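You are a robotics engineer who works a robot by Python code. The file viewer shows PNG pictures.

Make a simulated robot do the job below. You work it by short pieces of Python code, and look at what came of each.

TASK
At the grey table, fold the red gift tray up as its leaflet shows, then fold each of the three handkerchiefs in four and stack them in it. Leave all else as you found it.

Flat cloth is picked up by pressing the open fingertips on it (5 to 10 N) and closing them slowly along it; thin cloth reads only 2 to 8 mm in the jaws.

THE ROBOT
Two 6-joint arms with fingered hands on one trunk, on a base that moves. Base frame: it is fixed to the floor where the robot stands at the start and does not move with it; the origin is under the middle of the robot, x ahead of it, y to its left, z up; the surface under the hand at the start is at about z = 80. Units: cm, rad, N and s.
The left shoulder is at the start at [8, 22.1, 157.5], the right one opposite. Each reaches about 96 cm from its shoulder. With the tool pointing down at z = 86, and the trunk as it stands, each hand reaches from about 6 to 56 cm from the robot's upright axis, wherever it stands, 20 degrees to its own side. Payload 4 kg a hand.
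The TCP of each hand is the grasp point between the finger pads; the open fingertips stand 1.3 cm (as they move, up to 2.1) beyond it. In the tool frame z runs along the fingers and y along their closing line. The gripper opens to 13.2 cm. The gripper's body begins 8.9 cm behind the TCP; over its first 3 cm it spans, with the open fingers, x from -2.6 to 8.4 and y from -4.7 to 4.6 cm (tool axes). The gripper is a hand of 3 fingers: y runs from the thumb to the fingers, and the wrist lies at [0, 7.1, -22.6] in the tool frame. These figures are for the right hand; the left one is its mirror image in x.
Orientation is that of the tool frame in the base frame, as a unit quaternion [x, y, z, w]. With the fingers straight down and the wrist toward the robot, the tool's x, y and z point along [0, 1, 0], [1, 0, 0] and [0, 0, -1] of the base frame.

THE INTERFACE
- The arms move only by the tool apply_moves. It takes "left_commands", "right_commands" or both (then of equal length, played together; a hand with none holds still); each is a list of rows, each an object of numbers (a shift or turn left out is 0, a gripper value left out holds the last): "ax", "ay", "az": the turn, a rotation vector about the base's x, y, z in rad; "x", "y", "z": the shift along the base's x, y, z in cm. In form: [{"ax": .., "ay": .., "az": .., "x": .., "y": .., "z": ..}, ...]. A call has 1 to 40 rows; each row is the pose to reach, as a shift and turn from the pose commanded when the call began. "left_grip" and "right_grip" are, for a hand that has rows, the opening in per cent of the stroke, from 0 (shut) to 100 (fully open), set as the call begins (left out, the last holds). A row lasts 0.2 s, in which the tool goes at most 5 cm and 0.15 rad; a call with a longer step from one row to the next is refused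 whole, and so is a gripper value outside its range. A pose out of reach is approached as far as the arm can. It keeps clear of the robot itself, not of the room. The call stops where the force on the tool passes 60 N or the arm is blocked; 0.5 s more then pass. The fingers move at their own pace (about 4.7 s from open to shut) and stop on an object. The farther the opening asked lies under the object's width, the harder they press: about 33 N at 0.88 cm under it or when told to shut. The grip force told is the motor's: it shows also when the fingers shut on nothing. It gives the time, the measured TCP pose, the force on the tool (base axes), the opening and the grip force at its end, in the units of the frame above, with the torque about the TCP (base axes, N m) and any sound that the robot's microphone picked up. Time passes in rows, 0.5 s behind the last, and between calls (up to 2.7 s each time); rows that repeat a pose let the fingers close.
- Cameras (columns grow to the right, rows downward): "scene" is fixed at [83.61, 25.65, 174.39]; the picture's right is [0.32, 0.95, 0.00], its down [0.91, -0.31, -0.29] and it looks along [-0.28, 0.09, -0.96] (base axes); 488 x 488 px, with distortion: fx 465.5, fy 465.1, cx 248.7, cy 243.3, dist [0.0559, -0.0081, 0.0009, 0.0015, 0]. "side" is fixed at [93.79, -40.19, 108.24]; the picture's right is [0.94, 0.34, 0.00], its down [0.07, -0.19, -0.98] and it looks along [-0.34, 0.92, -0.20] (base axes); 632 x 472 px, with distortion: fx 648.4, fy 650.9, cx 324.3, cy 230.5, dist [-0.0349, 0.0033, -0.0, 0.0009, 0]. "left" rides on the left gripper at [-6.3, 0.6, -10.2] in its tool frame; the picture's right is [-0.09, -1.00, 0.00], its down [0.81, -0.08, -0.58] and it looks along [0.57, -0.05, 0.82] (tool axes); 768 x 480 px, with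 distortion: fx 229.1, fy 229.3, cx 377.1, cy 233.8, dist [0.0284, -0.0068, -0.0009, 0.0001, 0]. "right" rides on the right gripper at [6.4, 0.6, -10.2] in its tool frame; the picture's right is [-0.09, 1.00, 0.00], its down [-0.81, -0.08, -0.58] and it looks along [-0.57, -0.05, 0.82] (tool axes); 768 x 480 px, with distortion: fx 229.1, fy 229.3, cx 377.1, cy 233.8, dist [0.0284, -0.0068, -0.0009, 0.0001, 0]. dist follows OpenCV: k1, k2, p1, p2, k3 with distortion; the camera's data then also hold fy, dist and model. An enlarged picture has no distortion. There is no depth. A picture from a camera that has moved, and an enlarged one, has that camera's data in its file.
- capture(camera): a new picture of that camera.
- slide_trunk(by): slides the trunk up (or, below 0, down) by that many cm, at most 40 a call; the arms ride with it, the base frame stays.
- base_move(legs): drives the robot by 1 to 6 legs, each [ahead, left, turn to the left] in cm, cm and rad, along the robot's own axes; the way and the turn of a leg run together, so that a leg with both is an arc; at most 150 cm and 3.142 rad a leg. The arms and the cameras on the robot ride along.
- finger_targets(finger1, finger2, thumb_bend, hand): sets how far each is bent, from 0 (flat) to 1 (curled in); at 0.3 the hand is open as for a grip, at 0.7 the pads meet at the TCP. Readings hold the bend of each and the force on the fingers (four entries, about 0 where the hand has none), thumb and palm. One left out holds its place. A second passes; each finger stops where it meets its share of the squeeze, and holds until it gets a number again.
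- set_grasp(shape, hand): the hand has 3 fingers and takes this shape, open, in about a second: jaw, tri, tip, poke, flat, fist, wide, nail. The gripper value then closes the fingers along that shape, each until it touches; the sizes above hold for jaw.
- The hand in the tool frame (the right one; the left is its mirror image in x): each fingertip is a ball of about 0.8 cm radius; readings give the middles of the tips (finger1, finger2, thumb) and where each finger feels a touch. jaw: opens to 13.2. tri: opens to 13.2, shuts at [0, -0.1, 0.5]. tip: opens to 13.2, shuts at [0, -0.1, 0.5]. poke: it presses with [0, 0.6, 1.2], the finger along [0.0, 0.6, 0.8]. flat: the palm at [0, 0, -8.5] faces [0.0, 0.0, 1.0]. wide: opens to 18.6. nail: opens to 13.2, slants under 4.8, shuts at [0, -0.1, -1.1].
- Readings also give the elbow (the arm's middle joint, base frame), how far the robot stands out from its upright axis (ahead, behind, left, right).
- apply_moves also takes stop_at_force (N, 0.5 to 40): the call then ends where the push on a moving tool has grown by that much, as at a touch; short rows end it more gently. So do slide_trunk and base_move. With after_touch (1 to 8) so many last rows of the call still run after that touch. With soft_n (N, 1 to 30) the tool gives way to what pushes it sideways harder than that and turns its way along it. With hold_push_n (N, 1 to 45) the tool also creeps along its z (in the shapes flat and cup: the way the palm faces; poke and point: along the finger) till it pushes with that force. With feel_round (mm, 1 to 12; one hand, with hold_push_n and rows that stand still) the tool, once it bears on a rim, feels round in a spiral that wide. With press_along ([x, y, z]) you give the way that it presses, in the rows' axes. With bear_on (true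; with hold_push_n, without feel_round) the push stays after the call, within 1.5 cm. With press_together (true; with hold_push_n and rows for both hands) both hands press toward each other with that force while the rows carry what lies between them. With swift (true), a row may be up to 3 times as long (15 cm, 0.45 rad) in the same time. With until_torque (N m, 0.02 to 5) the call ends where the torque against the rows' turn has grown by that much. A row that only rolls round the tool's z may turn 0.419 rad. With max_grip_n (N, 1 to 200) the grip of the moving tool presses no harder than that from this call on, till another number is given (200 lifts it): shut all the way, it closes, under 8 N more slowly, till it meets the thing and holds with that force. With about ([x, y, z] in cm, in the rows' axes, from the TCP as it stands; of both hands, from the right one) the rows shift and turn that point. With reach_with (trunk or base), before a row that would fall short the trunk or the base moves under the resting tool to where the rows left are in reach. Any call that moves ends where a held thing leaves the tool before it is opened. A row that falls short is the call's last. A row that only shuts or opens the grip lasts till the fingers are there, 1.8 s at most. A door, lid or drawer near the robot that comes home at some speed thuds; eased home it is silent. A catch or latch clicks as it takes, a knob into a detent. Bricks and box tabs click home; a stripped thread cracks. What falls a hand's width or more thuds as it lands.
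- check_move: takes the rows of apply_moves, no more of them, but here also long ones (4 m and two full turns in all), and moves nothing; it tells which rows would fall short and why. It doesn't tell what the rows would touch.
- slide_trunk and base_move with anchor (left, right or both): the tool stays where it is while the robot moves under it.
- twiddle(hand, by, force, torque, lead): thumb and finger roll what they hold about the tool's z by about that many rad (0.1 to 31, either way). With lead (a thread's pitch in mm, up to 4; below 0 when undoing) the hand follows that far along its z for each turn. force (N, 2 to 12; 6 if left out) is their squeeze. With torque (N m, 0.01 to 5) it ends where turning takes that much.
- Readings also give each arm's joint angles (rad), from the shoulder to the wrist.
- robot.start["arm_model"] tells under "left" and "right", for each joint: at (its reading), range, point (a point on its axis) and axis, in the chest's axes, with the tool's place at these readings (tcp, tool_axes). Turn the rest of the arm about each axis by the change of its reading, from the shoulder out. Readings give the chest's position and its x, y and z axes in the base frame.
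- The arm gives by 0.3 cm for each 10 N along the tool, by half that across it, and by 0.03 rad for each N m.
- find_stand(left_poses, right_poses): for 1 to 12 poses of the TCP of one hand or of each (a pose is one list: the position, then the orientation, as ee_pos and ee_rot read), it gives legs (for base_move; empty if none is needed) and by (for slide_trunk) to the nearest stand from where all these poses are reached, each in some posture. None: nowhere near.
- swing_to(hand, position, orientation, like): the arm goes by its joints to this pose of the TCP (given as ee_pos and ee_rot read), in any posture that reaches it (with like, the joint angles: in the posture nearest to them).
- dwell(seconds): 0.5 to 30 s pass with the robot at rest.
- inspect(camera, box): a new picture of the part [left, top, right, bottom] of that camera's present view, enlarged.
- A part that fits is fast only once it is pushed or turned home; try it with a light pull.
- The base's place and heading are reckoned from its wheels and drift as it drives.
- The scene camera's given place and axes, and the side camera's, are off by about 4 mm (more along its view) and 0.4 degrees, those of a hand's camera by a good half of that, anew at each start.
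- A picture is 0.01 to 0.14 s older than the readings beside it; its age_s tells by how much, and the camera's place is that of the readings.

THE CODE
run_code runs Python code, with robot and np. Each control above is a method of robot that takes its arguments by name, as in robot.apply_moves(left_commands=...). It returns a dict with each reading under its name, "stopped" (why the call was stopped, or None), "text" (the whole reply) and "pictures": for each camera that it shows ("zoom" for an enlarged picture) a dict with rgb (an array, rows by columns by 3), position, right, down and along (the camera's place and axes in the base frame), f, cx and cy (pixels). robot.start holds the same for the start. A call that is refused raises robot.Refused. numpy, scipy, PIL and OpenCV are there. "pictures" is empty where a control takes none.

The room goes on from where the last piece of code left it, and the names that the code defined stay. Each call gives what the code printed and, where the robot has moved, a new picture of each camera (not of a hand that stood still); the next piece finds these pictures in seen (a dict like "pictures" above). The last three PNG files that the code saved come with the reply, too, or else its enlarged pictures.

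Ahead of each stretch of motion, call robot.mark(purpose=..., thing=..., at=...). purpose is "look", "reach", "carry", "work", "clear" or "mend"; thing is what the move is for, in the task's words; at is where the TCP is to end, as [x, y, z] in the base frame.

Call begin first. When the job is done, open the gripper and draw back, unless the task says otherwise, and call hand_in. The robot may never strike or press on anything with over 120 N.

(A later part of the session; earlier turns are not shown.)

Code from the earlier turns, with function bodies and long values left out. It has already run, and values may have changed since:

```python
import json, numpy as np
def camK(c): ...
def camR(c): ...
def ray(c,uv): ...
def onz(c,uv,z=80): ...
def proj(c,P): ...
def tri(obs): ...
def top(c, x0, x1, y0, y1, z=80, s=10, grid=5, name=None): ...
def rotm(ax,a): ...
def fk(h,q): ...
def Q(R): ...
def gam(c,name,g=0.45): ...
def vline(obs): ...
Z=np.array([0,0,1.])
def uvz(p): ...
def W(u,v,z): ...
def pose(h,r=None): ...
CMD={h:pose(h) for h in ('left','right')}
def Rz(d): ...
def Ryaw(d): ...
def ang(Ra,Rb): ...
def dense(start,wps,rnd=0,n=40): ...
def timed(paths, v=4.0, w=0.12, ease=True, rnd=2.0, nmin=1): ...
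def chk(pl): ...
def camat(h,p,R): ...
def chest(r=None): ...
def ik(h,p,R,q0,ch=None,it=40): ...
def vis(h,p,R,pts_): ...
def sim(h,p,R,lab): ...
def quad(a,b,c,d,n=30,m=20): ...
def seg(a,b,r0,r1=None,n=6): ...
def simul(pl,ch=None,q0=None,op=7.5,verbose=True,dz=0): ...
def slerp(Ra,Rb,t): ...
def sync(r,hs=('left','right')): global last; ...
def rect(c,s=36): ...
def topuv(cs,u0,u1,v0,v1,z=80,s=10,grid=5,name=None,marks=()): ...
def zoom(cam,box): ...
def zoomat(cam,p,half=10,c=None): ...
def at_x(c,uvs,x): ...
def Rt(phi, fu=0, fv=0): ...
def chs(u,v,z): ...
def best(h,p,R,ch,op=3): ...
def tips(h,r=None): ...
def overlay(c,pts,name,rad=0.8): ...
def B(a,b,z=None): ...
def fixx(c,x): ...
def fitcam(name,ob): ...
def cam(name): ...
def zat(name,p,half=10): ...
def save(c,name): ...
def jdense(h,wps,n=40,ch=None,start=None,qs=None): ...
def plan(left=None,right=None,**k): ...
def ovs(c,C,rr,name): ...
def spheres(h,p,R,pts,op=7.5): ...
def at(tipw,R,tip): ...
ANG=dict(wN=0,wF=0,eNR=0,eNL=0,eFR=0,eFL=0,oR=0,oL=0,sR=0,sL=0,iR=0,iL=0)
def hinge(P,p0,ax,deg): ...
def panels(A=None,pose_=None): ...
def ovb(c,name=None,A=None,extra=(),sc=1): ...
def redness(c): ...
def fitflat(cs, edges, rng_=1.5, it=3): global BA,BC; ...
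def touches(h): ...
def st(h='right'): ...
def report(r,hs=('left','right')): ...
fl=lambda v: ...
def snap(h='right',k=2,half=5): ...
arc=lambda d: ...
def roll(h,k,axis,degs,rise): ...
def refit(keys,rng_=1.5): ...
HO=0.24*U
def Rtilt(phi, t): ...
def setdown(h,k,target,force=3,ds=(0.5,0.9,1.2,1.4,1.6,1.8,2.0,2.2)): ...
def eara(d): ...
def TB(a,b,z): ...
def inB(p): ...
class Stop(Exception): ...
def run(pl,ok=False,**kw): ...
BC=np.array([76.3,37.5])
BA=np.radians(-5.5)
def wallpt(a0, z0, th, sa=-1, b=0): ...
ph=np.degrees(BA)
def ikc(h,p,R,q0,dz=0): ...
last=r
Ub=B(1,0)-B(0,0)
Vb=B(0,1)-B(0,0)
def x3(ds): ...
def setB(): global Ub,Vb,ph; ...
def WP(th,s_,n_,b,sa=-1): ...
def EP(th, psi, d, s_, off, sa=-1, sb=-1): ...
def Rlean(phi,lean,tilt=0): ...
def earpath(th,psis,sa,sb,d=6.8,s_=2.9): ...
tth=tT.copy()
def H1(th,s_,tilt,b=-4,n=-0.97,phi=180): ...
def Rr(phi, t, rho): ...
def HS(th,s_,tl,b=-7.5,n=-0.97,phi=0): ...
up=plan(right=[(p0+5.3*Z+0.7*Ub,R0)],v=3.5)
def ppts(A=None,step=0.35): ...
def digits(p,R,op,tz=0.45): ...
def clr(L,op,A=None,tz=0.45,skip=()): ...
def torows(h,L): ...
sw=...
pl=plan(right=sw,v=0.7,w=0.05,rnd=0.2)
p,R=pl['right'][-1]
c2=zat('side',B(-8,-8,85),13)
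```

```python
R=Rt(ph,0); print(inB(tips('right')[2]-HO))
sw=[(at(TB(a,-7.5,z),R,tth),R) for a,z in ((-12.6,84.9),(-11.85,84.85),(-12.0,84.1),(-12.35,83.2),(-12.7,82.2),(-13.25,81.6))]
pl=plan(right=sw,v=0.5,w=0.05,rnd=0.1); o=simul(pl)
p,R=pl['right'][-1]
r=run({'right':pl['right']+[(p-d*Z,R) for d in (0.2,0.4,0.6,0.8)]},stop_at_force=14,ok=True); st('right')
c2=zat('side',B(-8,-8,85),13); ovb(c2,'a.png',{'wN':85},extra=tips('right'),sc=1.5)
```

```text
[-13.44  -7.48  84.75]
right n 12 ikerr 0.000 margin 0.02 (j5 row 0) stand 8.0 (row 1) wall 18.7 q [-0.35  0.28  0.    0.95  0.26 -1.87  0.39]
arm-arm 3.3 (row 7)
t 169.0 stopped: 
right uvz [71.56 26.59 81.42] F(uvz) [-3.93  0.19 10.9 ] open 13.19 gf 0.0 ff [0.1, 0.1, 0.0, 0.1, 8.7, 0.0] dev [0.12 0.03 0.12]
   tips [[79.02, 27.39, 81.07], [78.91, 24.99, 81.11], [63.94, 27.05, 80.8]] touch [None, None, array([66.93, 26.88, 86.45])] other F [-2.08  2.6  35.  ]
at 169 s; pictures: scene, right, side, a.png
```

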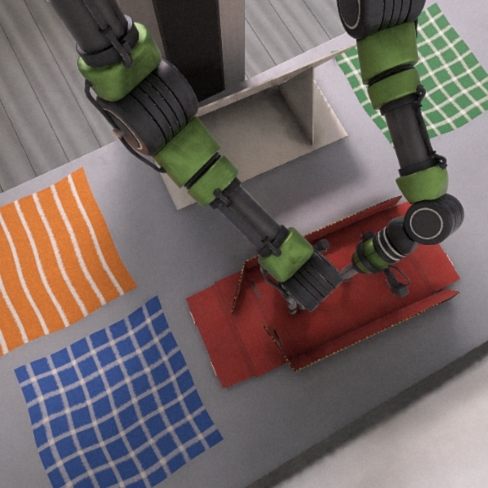

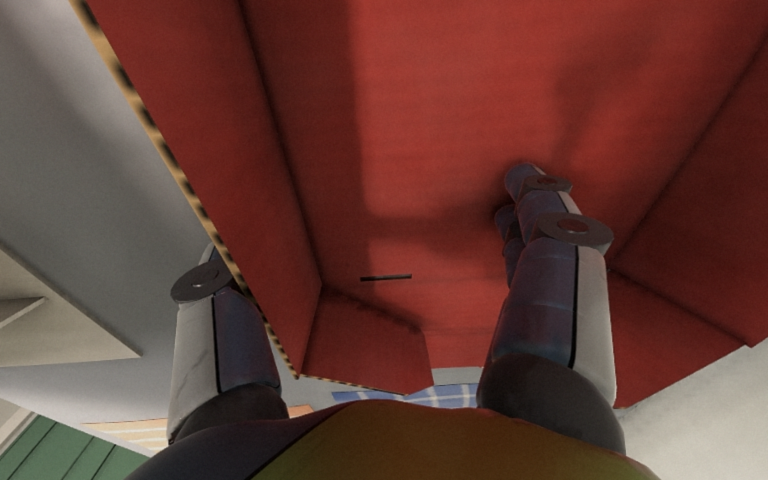

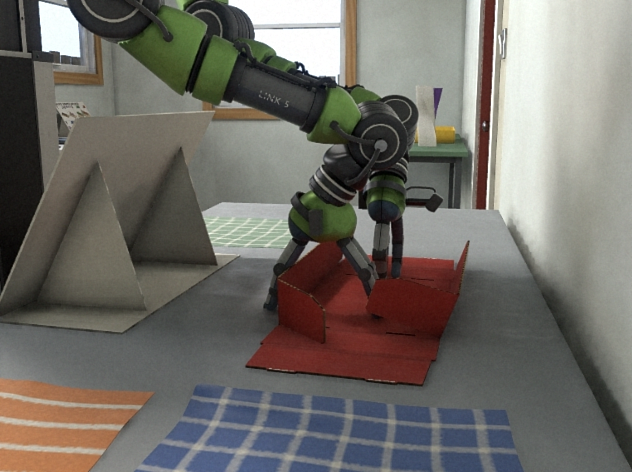

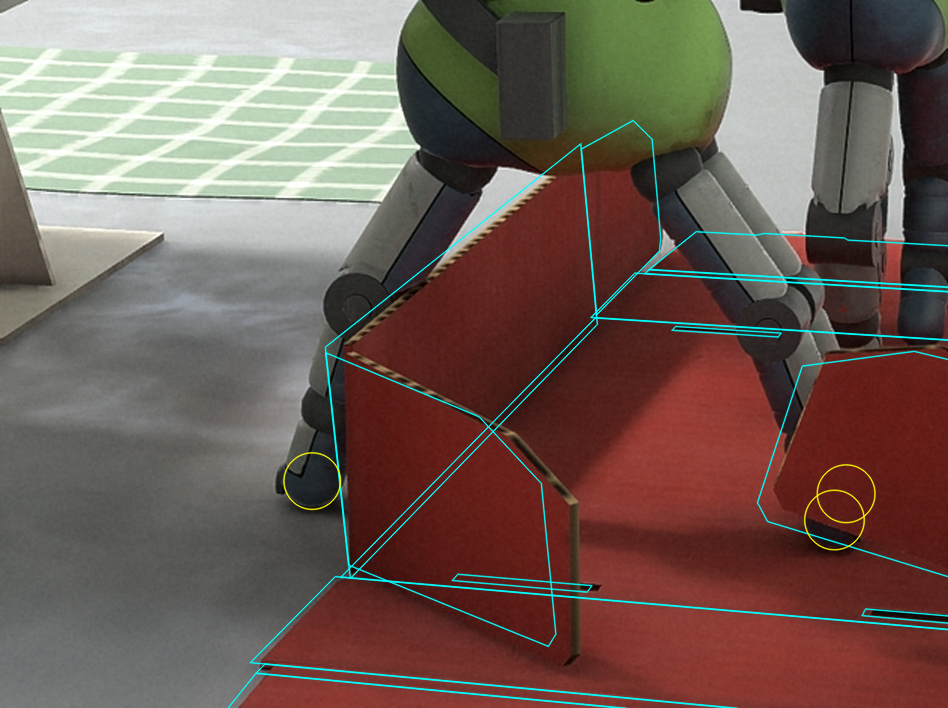

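```python
p,R=CMD['right']; c=tips('right')[:2].mean(0); L=[]
for t in (0.5,1,1,1,1,1,1,1):
    A=rotm(Vb,np.radians(2.0*t)); L.append((c+A@(p-c)-0.15*t*Ub,A@R))
print(uvz(L[-1][0]+L[-1][1]@tth),uvz(p+R@tth))
r=run({'right':L},hold_push_n=34,press_along=[0,0,-1],bear_on=True); st('right')
c2=zat('side',B(-8,-8,85),13); ovb(c2,'a.png',{'wN':87},extra=tips('right'),sc=1.5)
```

```text
[63.86 26.94 81.32] [64.01 26.93 80.8 ]
t 171.3 stopped: 
right uvz [71.62 26.62 81.22] F(uvz) [-8.86 -2.38 34.7 ] open 13.2 gf 0.1 ff [9.6, 10.3, 0.1, 0.1, 13.1, 0.1] dev [0. 0. 0.]
   tips [[79.07, 27.42, 80.85], [78.97, 25.02, 80.89], [63.99, 27.08, 80.62]] touch [array([79.41, 27.28, 80.3 ]), array([79.3 , 25.  , 80.29]), array([64.09, 27.04, 80.04])] other F [ 2.25  1.22 33.  ]
at 171 s; pictures: scene, side, a.png
```

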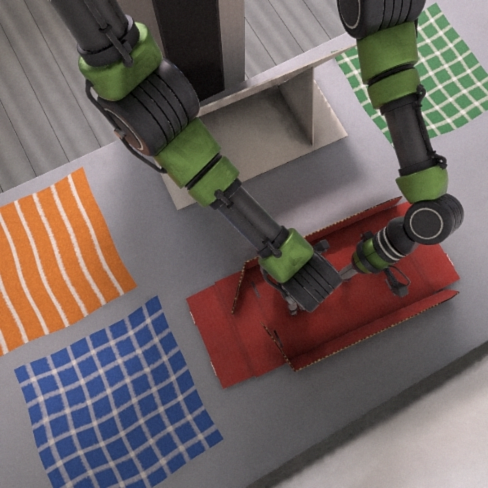

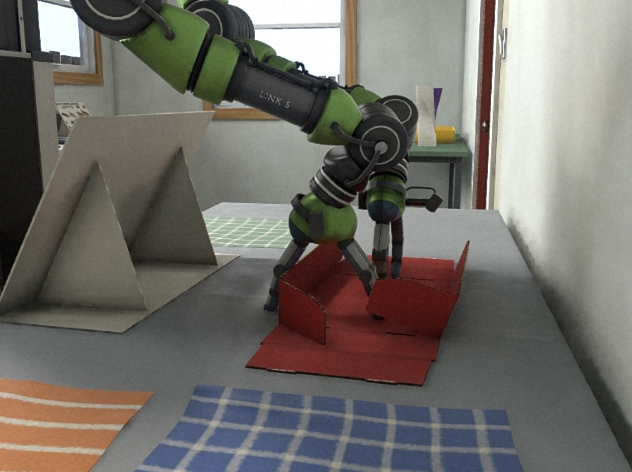

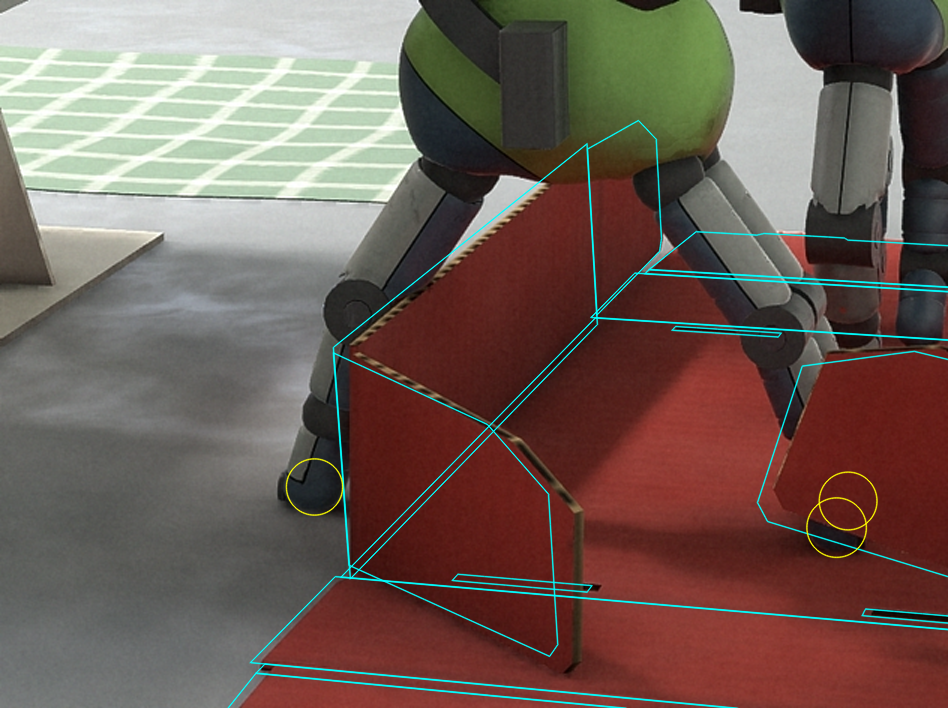

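```python
refit(['L','R','Rs','Ls'],1.0); print(BC,np.degrees(BA)); 
try: setB()
except Exception as e: print(e)
print(ph,Ub,Vb); ANG.update(wN=91)
c1=zat('scene',B(0,0,82),32); ovb(c1,'a.png',sc=2)
p,R=pose('left'); TL=(tips('left')-p)@R; print(TL.round(2))
t35=np.array([0,-3.15,0.42])
Rl=Rt(ph+90,12)
def earL(th,psi,sa,R,off=-0.97,d=6.8,s_=4.2,dz=0): return (at(EP(th,psi,d,s_,off,sa,1)+dz*Z,R,t35),R)
p0,R0=CMD['left']
R1=Rt(ph+90,5)
wps=[(p0+2.5*Z,R0),(at(TB(5,13,89),R1,t35),R1),(at(TB(13.2,19.9,88.8),Rl,t35),Rl),earL(73,0,1,Rl,-2.2,dz=2),earL(73,0,1,Rl,-2.0)]+[earL(73,ps,1,Rl) for ps in (10,30,50,70,90,110,130,145,158,166)]
pl=plan(left=wps,v=2.0,w=0.1,rnd=0.7); o=simul(pl,op=3.2); print(o['left'][1][:,1].round(2))
print(clr(pl['left'],3.15))
```

```text
blank [77.76 33.24] deg -4.70 n 71 mad 0.02
[77.76 33.24] -4.696917124351556
-4.696917124351556 [1.   0.09 0.  ] [-0.09  1.    0.  ]
[[-1.24  2.85  0.54]
 [ 1.14  3.13  0.49]
 [ 0.01 -3.26  0.43]]
left n 27 ikerr 0.000 margin 0.49 (j3 row 15) stand 6.0 (row 21) wall 3.3 q [-0.12  0.33  0.    0.97  0.73 -1.15  1.33]
arm-arm 3.5 (row 0)
[0.72 0.67 0.65 0.62 0.6  0.58 0.56 0.55 0.57 0.59 0.61 0.64 0.67 0.68 0.51 0.49 0.72 0.7  0.67 0.66 0.67 0.69 0.72 0.76 0.8  0.84 0.86]
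floor0.9 floor2.4 floor3.5 floor4.4 floor5.3 floor6.3 eFL5.9 eFL5.2 eFL4.1 eFL3.3 eFL2.4 eFL2.1 eFL2.2 eFL1.1 eFL0.5 eFL-0.6 eFL-0.4 eFL1.4 eFL2.9 eFL3.7 eFL4.5 oL4.8 eFL4.7 eFL4.0 eFL2.8 eFL1.5 wF0.7
at 171 s; pictures: a.png
```

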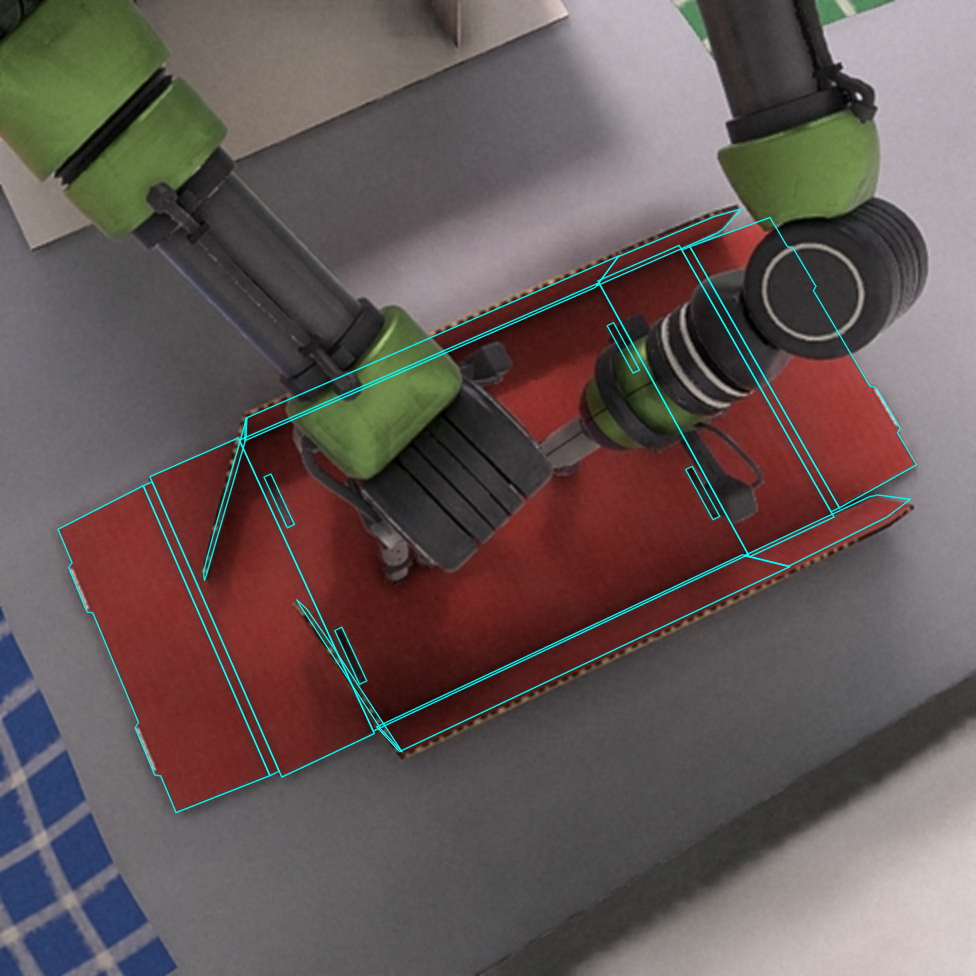

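```python
ANG.update(wF=71)
wps=[(p0+2.5*Z,R0),(at(TB(5,13,89),R1,t35),R1),(at(TB(13.6,19.9,88.8),Rl,t35),Rl),earL(71,0,1,Rl,-2.3,dz=2),earL(71,0,1,Rl,-2.1)]
pa=plan(left=wps,v=2.5,w=0.1,rnd=0.7)
robot.mark(purpose='reach',thing='far-left ear of the gift tray',at=fl(pa['left'][-1][0]))
run(pa); st('left'); report(last,['right'])
pb=plan(left=[earL(73,ps,1,Rl) for ps in (10,30,50,70,90,110)]+[earL(71,130,1,Rl),earL(68,145,1,Rl),earL(66,156,1,Rl),earL(65,163,1,Rl)],v=1.8,w=0.1,rnd=0.5)
robot.mark(purpose='work',thing='far-left ear of the gift tray',at=fl(pb['left'][-1][0]))
run(pb); st('left')
c1=zat('scene',B(5,10,84),14); ovb(c1,'a.png',{'wF':65,'eFL':163},extra=tips('left'),sc=1.5)
```

```text
t 175.1 stopped: 
left uvz [92.93 55.32 83.36] F(uvz) [2.45 0.07 1.1 ] open 4.66 gf 0.0 ff [0.0, 0.0, 0.0, 0.0, 0.6, 0.1] dev [-0.22  0.24 -0.57]
   left hand out of reach, approached as far as the arm can : row 14 (row 14: the arm is stretched; short by 0.8 cm and 0.0 rad)
   tips [[94.35, 58.37, 83.2], [92.0, 58.5, 82.71], [92.86, 52.08, 82.82]] touch [None, None, array([91.22, 50.56, 85.65])] other F [-11.84  -3.17  35.6 ]
t 175.1 stopped: 
right uvz [71.64 26.65 81.23] F(uvz) [-11.84  -3.17  35.6 ] open 13.2 gf 0.0 ff [6.8, 13.4, 0.1, 0.0, 15.9, 0.0] dev [0.02 0.03 0.01]
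   left hand out of reach, approached as far as the arm can : row 14 (row 14: the arm is stretched; short by 0.8 cm and 0.0 rad)
t 179.4 stopped: 
left uvz [87.74 42.61 84.96] F(uvz) [1.23 0.08 0.7 ] open 4.57 gf 0.2 ff [0.0, 0.0, 0.1, 0.1, 0.5, 0.1] dev [-0.14  0.16 -0.72]
   tips [[89.16, 45.66, 84.81], [86.81, 45.8, 84.31], [87.71, 39.33, 84.41]] touch [None, None, array([88.43, 39.03, 83.43])] other F [-10.11  -1.45  33.9 ]
at 179 s; pictures: scene, left, side, a.png
```

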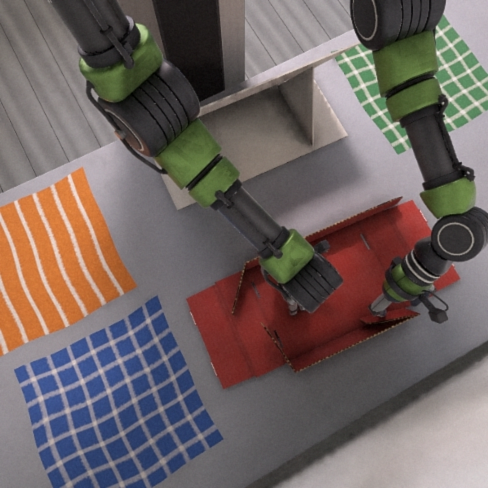

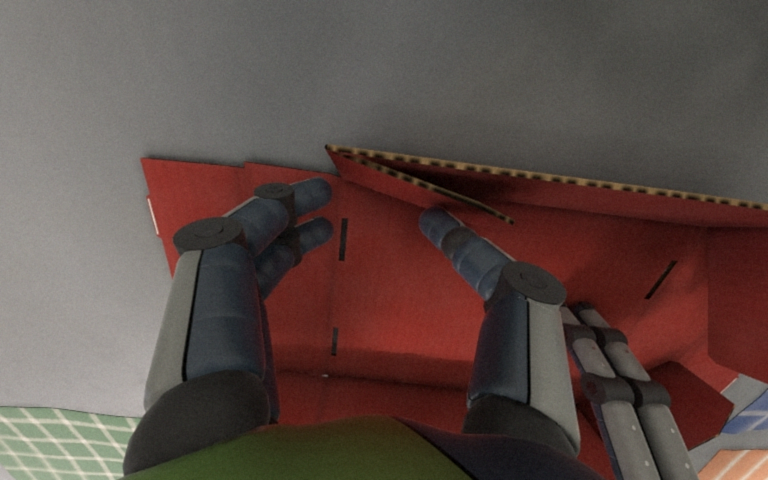

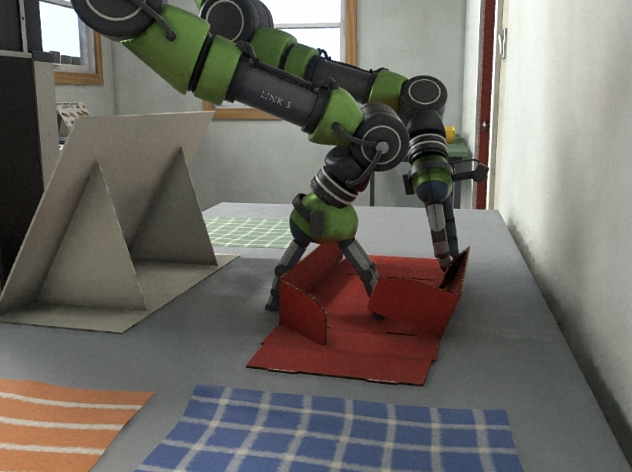

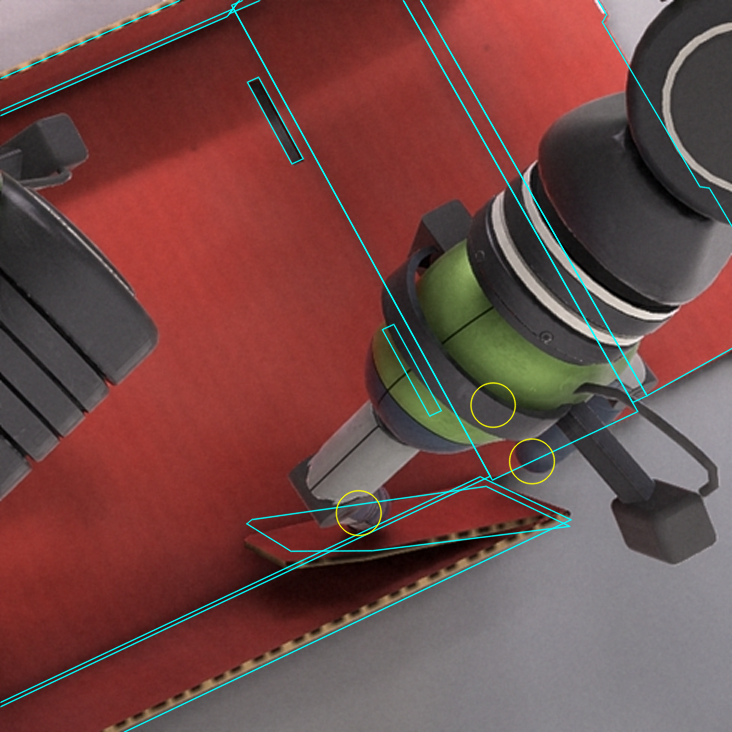

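```python
CMD['left']=pose('left'); ANG.update(eFL=88,wF=70)
Rn=Rt(ph+90,-10); Rm=Rt(ph+90,3)
print(inB(tips('left')[2]-HO))
wps=[(at(TB(7.2,7.2,87.2),Rl,t35),Rl),(at(TB(4,9.5,90),Rm,t35),Rm),(at(TB(-7,18,89.3),Rn,t35),Rn),(at(TB(-12.3,19.9,88.3),Rn,t35),Rn),earL(91,0,-1,Rn,-2.1,dz=2),earL(91,0,-1,Rn,-1.9)]
pa=plan(left=wps,v=2.5,w=0.1,rnd=0.7); o=simul(pa,op=3.2); print(clr(pa['left'],3.15)); print(chk(pa)['text'][:150])
keep=CMD['left']; CMD['left']=pa['left'][-1]
pb=plan(left=[earL(90,ps,-1,Rn) for ps in (10,30,50,70,90,110,130,145,156,163)],v=1.8,w=0.1,rnd=0.5); o2=simul(pb,op=3.2)
CMD['left']=keep
```

```text
[ 8.94  6.85 84.41]
left n 15 ikerr 0.000 margin 0.19 (j5 row 11) stand 2.2 (row 14) wall 9.2 q [ 0.24  0.01  0.    1.37  0.62 -1.73  1.34]
arm-arm 8.9 (row 1)
eFL-0.7 eFL-0.6 eFL0.3 eFL2.1 eFL2.5 eFL2.1 eFL3.3 eFL5.2 eNL4.8 eNL3.6 eNL2.2 eNL1.9 eNL1.8 eNL1.0 eNL0.6
every row is in reach
left fingertips at the last pose, as now bent (base frame): [[57.5, 71.4, 84.1], [55.2, 71.1, 84.6], [57.2, 64.9, 84.3]]
left n 13 ikerr 0.000 margin 0.28 (j5 row 0) stand 2.5 (row 0) wall 16.3 q [-0.11  0.09  0.    1.27  0.7  -1.5   1.61]
arm-arm 3.5 (row 12)
at 179 s; pictures: scene, side
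```

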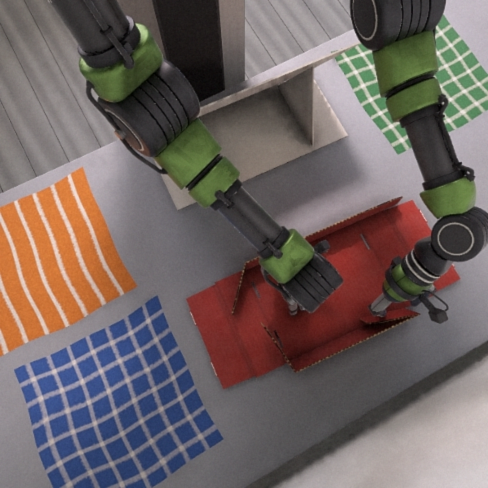

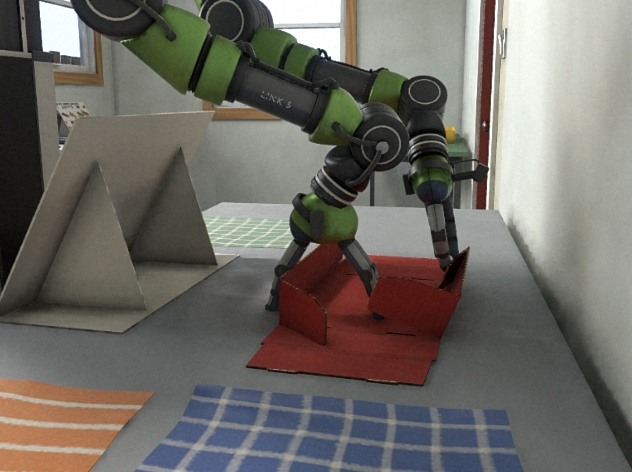

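```python
robot.mark(purpose='reach',thing='near-left ear of the gift tray',at=fl(pa['left'][-1][0]))
run(pa); st('left')
robot.mark(purpose='work',thing='near-left ear of the gift tray',at=fl(pb['left'][-1][0]))
run(pb,stop_at_force=10); st('left')
c1=zat('scene',B(0,10,84),16); ovb(c1,'a.png',{'eNL':163},extra=tips('left'),sc=1.5)
```

```text
t 183.1 stopped: 
left uvz [67.91 57.16 84.75] F(uvz) [ 1.9  -0.74  0.  ] open 4.71 gf 0.0 ff [0.0, 0.1, 0.0, 0.0, 0.0, 0.0] dev [ 0.01 -0.01 -0.07]
   tips [[69.14, 60.21, 84.04], [66.77, 60.33, 84.46], [67.74, 53.98, 84.3]] touch [] other F [-8.36 -1.86 33.6 ]
t 188.6 stopped: stopped in row 8 (left hand): the force on the tool changed by as much as was asked; the commanded pose now li
left uvz [75.96 51.02 84.89] F(uvz) [1.42 6.25 3.3 ] open 4.6 gf 0.1 ff [0.1, 0.0, 0.0, 0.0, 7.5, 0.1] dev [0. 0. 0.]
   tips [[77.19, 54.07, 84.16], [74.82, 54.18, 84.58], [75.79, 47.89, 84.48]] touch [None, None, array([75.87, 46.48, 85.69])] other F [-7.37 -3.77 33.  ]
at 189 s; pictures: scene, left, side, a.png
```

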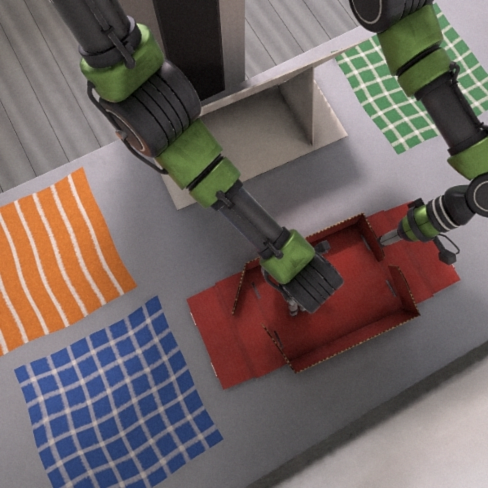

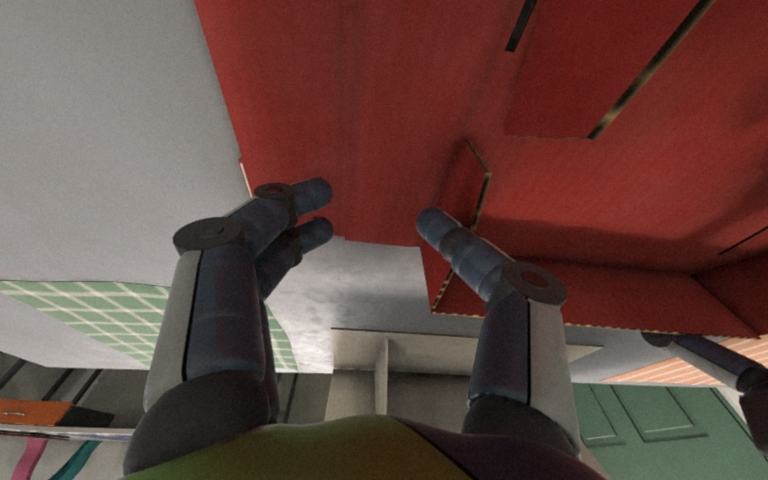

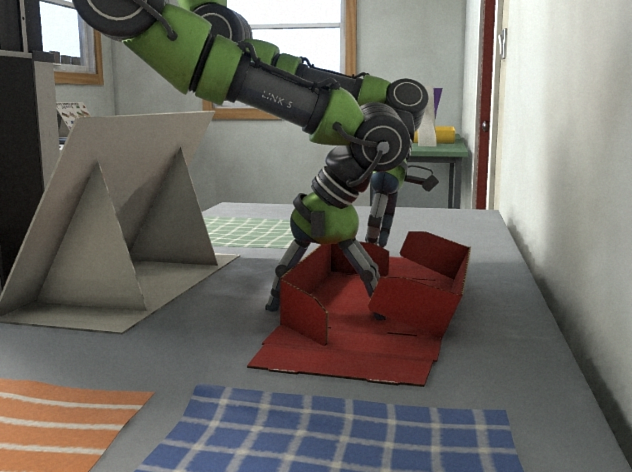

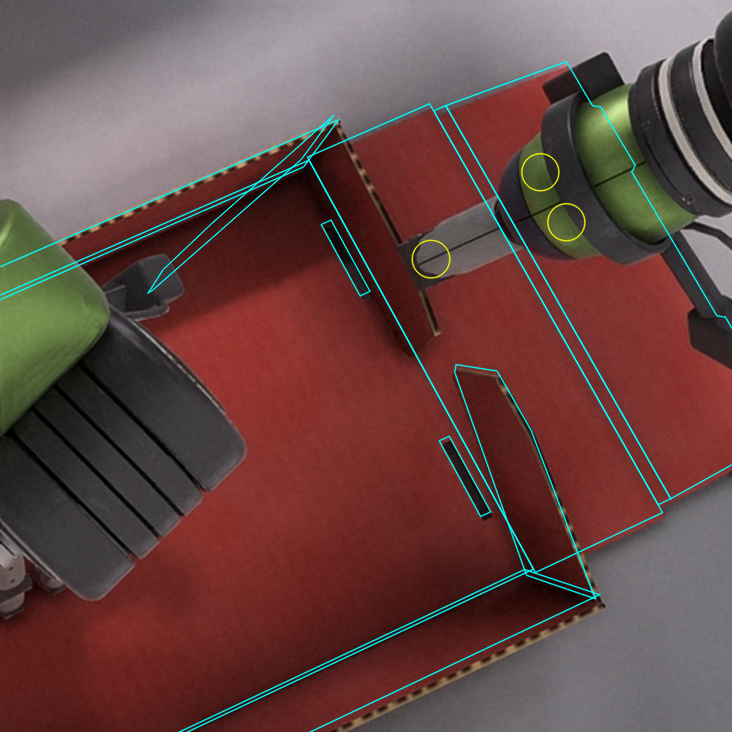

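```python
t75=np.array([0,-5.93,0.41]); tp=tips('left')[2]
p,R=CMD['left']; q=at(tp+0.5*Vb+0.1*Z,Rn,t75)
robot.mark(purpose='mend',thing='near-left ear of the gift tray',at=fl(q))
run({'left':[(p+(q-p)*t,Rn) for t in (0.25,0.4,0.55,0.68,0.8,0.9,0.97,1,1,1)]},left_grip=75); st('left')
p,R=CMD['right']; c=tips('right')[:2].mean(0); L=[]
for t in (0.25,0.5,0.75,1,1,1,1):
    A=rotm(Vb,np.radians(4.5*t)); L.append((c+A@(p-c)-0.12*t*Ub,A@R))
r=run({'right':L},hold_push_n=34,press_along=[0,0,-1],bear_on=True); st('right')
c2=zat('side',B(-6,0,84),12); ovb(c2,'a.png',{'wN':88,'eNL':80},extra=tips('right'),sc=1.5)
```

```text
t 190.8 stopped: 
left uvz [76.17 54.19 84.87] F(uvz) [ 1.5  -1.28 -0.1 ] open 9.89 gf 0.0 ff [0.0, 0.0, 0.0, 0.1, 0.0, 0.0] dev [-0.02 -0.12 -0.16]
   tips [[77.49, 59.91, 84.15], [75.2, 59.99, 84.67], [75.79, 48.4, 84.32]] touch [] other F [-8.19 -1.49 33.6 ]
t 192.3 stopped: stopped in row 6 (right hand): the force on the tool passed its limit at 71 N (the readings are from after the
right uvz [71.57 26.56 81.52] F(uvz) [ 4.49  2.96 16.4 ] open 12.9 gf 0.1 ff [7.3, 7.6, 0.0, 0.1, 1.8, 0.0] dev [0. 0. 0.]
   stops so far : 1, the hardest at 71 N
Traceback (most recent call last):
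  File "code97", line 8, in <module>
    r=run({'right':L},hold_push_n=34,press_along=[0,0,-1],bear_on=True); st('right')
  File "code58", line 5, in run
    if r['stopped'] and not ok and not ('as much as was asked' in r['stopped']): raise Stop(r['stopped'])
                                                                                 ^^^^^^^^^^^^^^^^^^^^^^^^
Stop: stopped in row 6 (right hand): the force on the tool passed its limit at 71 N (the readings are from after the stop); the commanded pose is now the measured one
at 192 s; hardest force stop 71 N; pictures: scene, right, left, side
```

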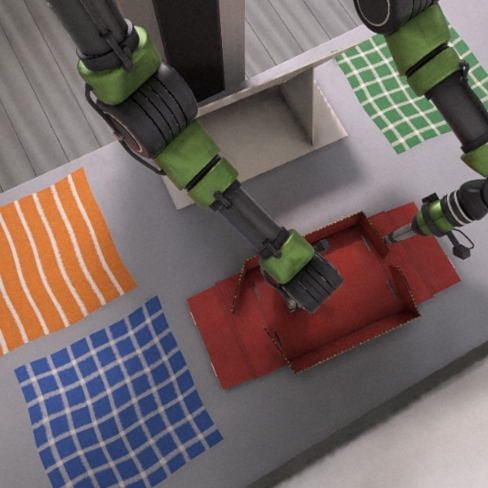

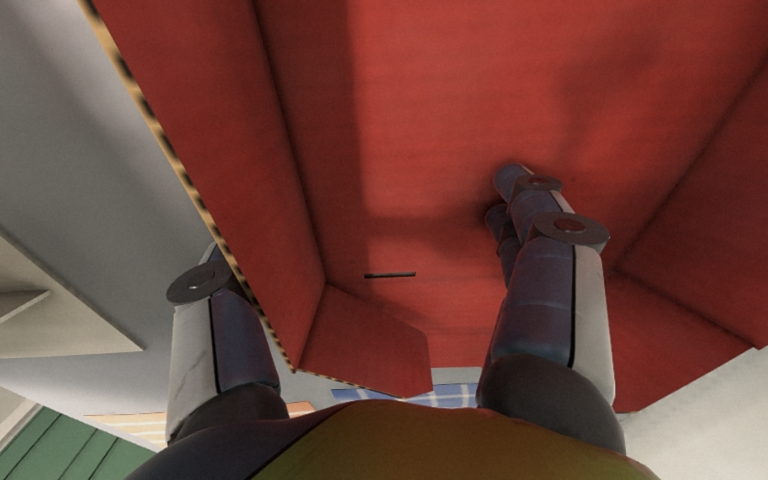

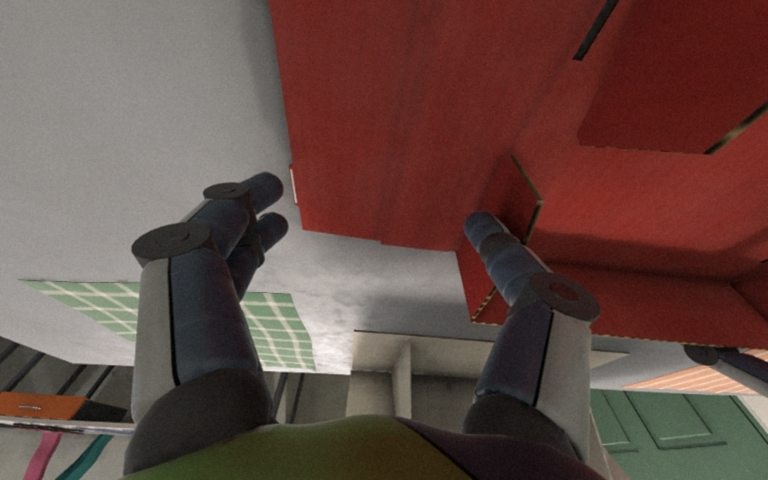

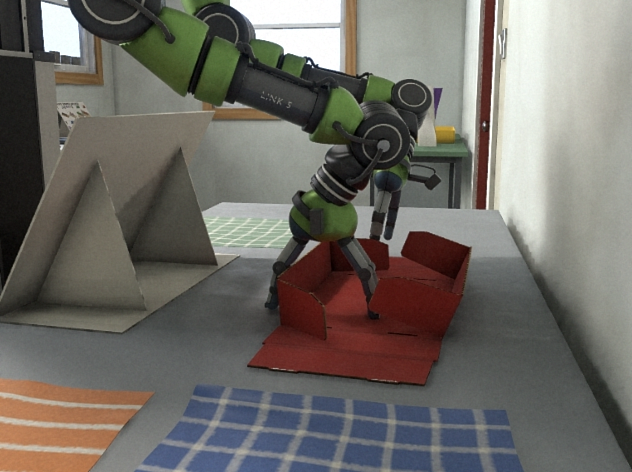

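```python
st('right'); print(last['text'][:900])
p,R=pose('right'); print(uvz(R[:,2]),uvz(R[:,1]),(tips('right')-p)@R, last['right_joint angles'])
refit(['L','R','Rs','Ls'],1.0); setB()
c2=zat('side',B(-6,-8,84),10); ovb(c2,'a.png',{'wN':88,'eNL':85},extra=tips('right'),sc=1.5)
c1=zat('scene',B(0,10,84),16); ovb(c1,'b.png',{'wN':88,'eNL':85},extra=tips('left'),sc=1.5)
```

```text
tips [[78.53, 27.4, 80.99], [78.47, 24.98, 81.03], [64.3, 26.9, 80.89]] touch [array([79.13, 27.33, 80.33]), array([79.04, 24.99, 80.26]), array([66.94, 26.8 , 86.46])] other F [ 1.49 -0.16  0.2 ]
t: 192.3
left_ee_pos: [65.77, 66.58, 84.76]
left_ee_rot: [-0.062, 0.994, 0.003, -0.09]
left_contact_force: [1.5, 0.1, 0.2]
left_mean force: [1.55, -0.54, 0.0]
left_moment: [0.06, 0.23, 0.0]
left_opening: 9.88
left_grip_force: 0.0
left_shape: jaw
left_bend: [0.4, 0.4, 0.4]
left_finger forces: [0.0, 0.0, 0.0, 0.0, 0.4, 0.0]
left_fingertips: [[-1.14, 5.77, 0.62], [1.21, 5.74, 0.5], [-0.01, -5.81, 0.47]]
left_touch: [-, -, [0.02, -7.04, -1.5]]
left_joint angles: [0.127, 0.22, 0.0, 1.103, 0.642, -1.616, 1.398]
left_elbow: [37.81, 64.4, 119.2]
right_ee_pos: [65.8, 38.7, 81.52]
right_ee_rot: [0.661, 0.751, 0.003, 0.002]
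right_contact_force: [3.9, 3.7, 16.4]
right_mean force: [-2.13, 6.79, 64.23]
right_moment: [0.16, -1.31, 0.15]
right_opening: 12.9
right_grip_force: 0.1
right_shape: nail
right_bend: [0.32, 0.32, 0.31]
right_finger forces: [7.3, 7.6, 0.0, 0.1, 1.8, 0.0]
right_fingertips: [[1.18,
[ 0.01  0.   -1.  ] [ 1.   -0.05  0.01] [[ 1.18  6.91  0.58]
 [-1.24  6.97  0.54]
 [-0.02 -7.28  0.58]] [-0.354, 0.279, 0.0, 0.929, 0.257, -1.848, 0.382]
blank [78.08 33.22] deg -4.98 n 96 mad 0.01
at 193 s; pictures: a.png, b.png
```

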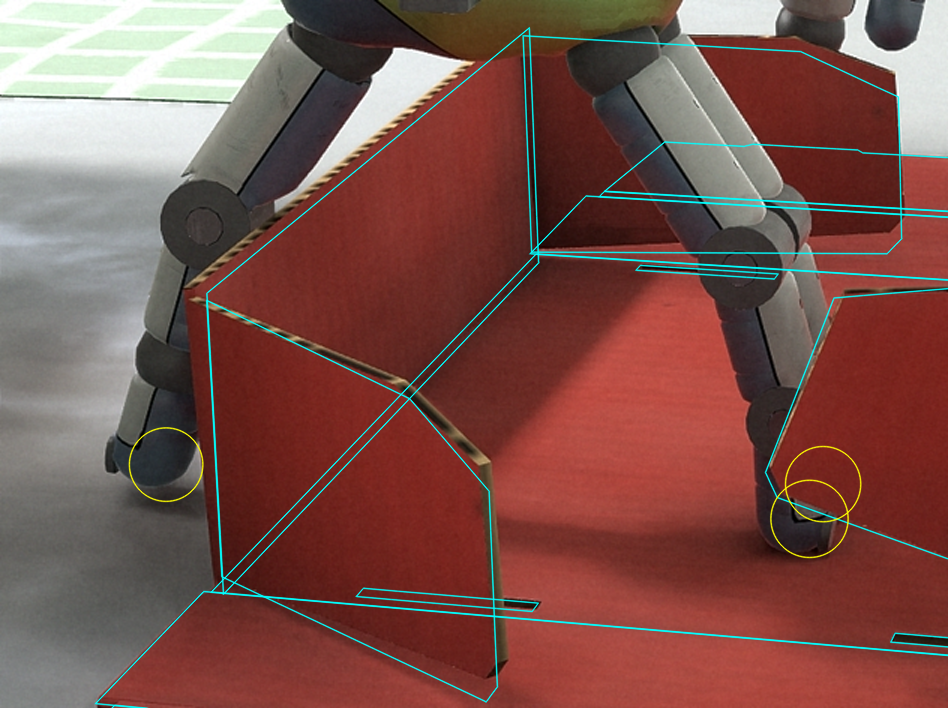

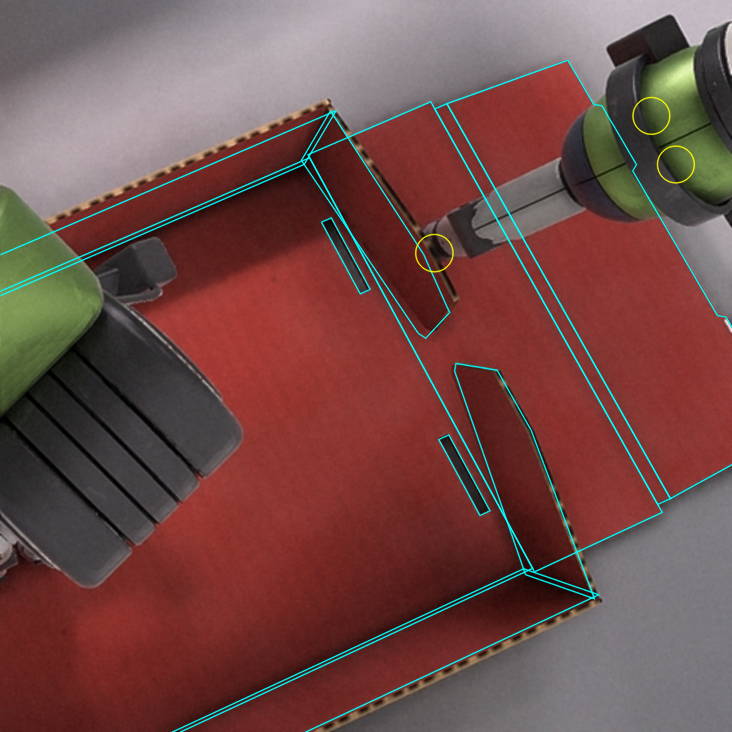

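```python
CMD['left']=pose('left'); ANG.update(wN=85,eNL=85); t75=np.array([0,-5.81,0.47])
def earL(th,psi,sa,R,off=-0.97,d=6.8,s_=4.3,dz=0): return (at(EP(th,psi,d,s_,off,sa,1)+dz*Z,R,t75),R)
pb=plan(left=[earL(85,ps,-1,Rn) for ps in (92,110,130,145,156,163)],v=1.8,w=0.1,rnd=0.5); o2=simul(pb,op=5.8)
robot.mark(purpose='work',thing='near-left ear of the gift tray',at=fl(pb['left'][-1][0]))
run(pb); st('left')
c1=zat('scene',B(0,10,84),16); ovb(c1,'a.png',{'eNL':163},extra=tips('left'),sc=1.5)
```

```text
left n 7 ikerr 0.000 margin 0.37 (j5 row 0) stand 3.5 (row 6) wall 15.9 q [-0.04  0.07  0.    1.32  0.69 -1.56  1.57]
arm-arm 5.9 (row 6)
t 195.5 stopped: 
left uvz [71.4  46.7  85.32] F(uvz) [ 2.43 -0.64 -0.1 ] open 9.94 gf 0.1 ff [0.0, 0.0, 0.0, 0.1, 0.4, 0.1] dev [-0.27  0.19  0.12]
   stops so far : 1, the hardest at 71 N
   tips [[72.68, 52.43, 84.57], [70.39, 52.5, 85.09], [71.07, 40.79, 84.91]] touch [None, None, array([70.42, 40.28, 84.16])] other F [-3.94  0.7  17.9 ]
at 196 s; pictures: scene, right, left, side, a.png
```

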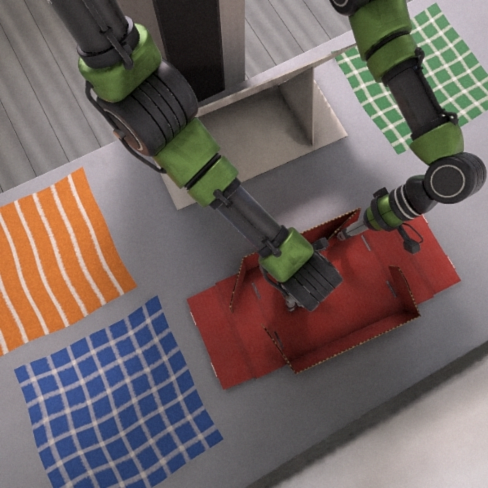

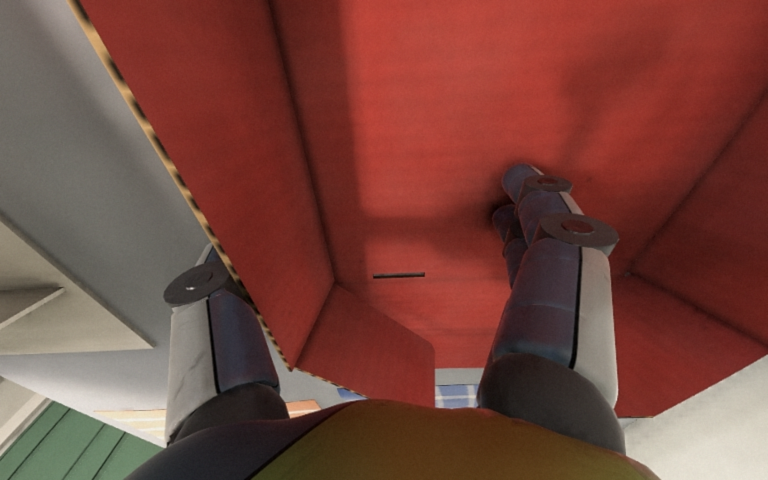

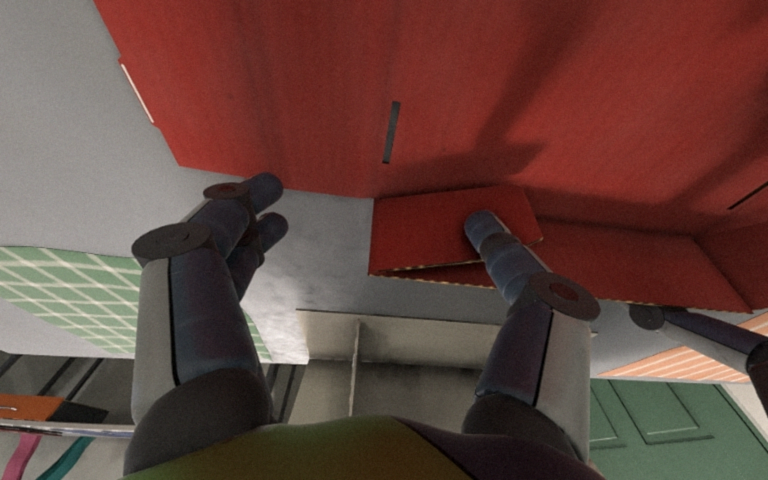

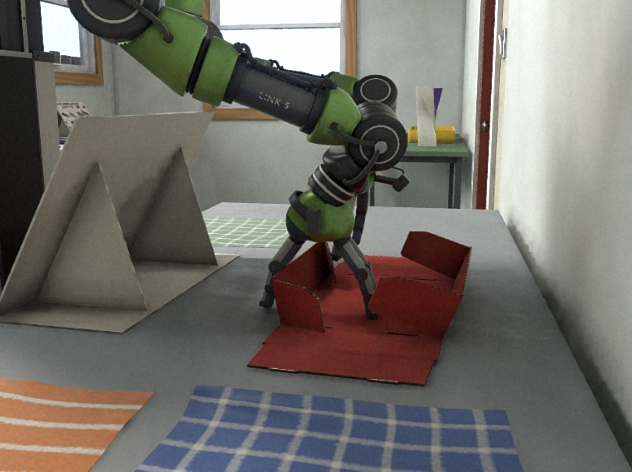

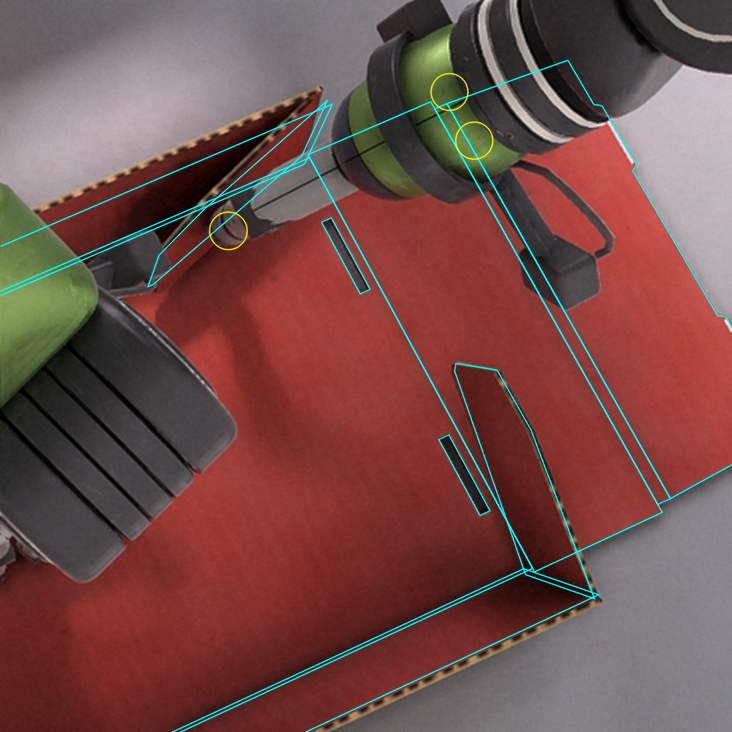

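```python
CMD['left']=pose('left'); st('right'); print(last['right_joint angles'],last['right_opening'])
Rk=Rtilt(ph+90,-12); tfl=np.array([0,2.6,-1.22])
for a,fu in ((0,0),(-2.2,0),(0,3)):
    R=rotm(Vb,-np.radians(fu))@Rk; p=at(TB(a,27.45,80.95),R,tfl)
    print(a,fu,ikc('left',p,R,last['left_joint angles']),chk({'left':[(p+6*Z,R),(p,R)]})['text'][:160])
```

```text
tips [[78.29, 27.39, 80.97], [78.14, 24.99, 80.93], [63.42, 26.96, 81.13]] touch [array([78.57, 27.41, 80.37]), array([78.61, 25.09, 80.32]), array([66.05, 26.8 , 86.32])] other F [ 2.43 -0.64 -0.1 ]
[-0.354, 0.279, 0.0, 0.918, 0.262, -1.852, 0.386] 12.96
0 0 e0.000 j4 0.53 mg 0.50(j3) cl 13.4 every row is in reach
left fingertips at the last pose, as now bent (base frame): [[69.7, 76.6, 78.6], [67.3, 76.3, 78.7], [69.9, 65.2, 81.0]]
-2.2 0 e0.000 j4 0.71 mg 0.49(j5) cl 10.0 every row is in reach
left fingertips at the last pose, as now bent (base frame): [[67.5, 76.4, 78.6], [65.1, 76.2, 78.7], [67.7, 65.0, 81.0]]
0 3 e0.000 j4 0.62 mg 0.55(j5) cl 11.6 every row is in reach
left fingertips at the last pose, as now bent (base frame): [[69.8, 76.6, 78.7], [67.4, 76.4, 78.6], [69.9, 65.2, 81.0]]
at 196 s; pictures: scene, side
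```

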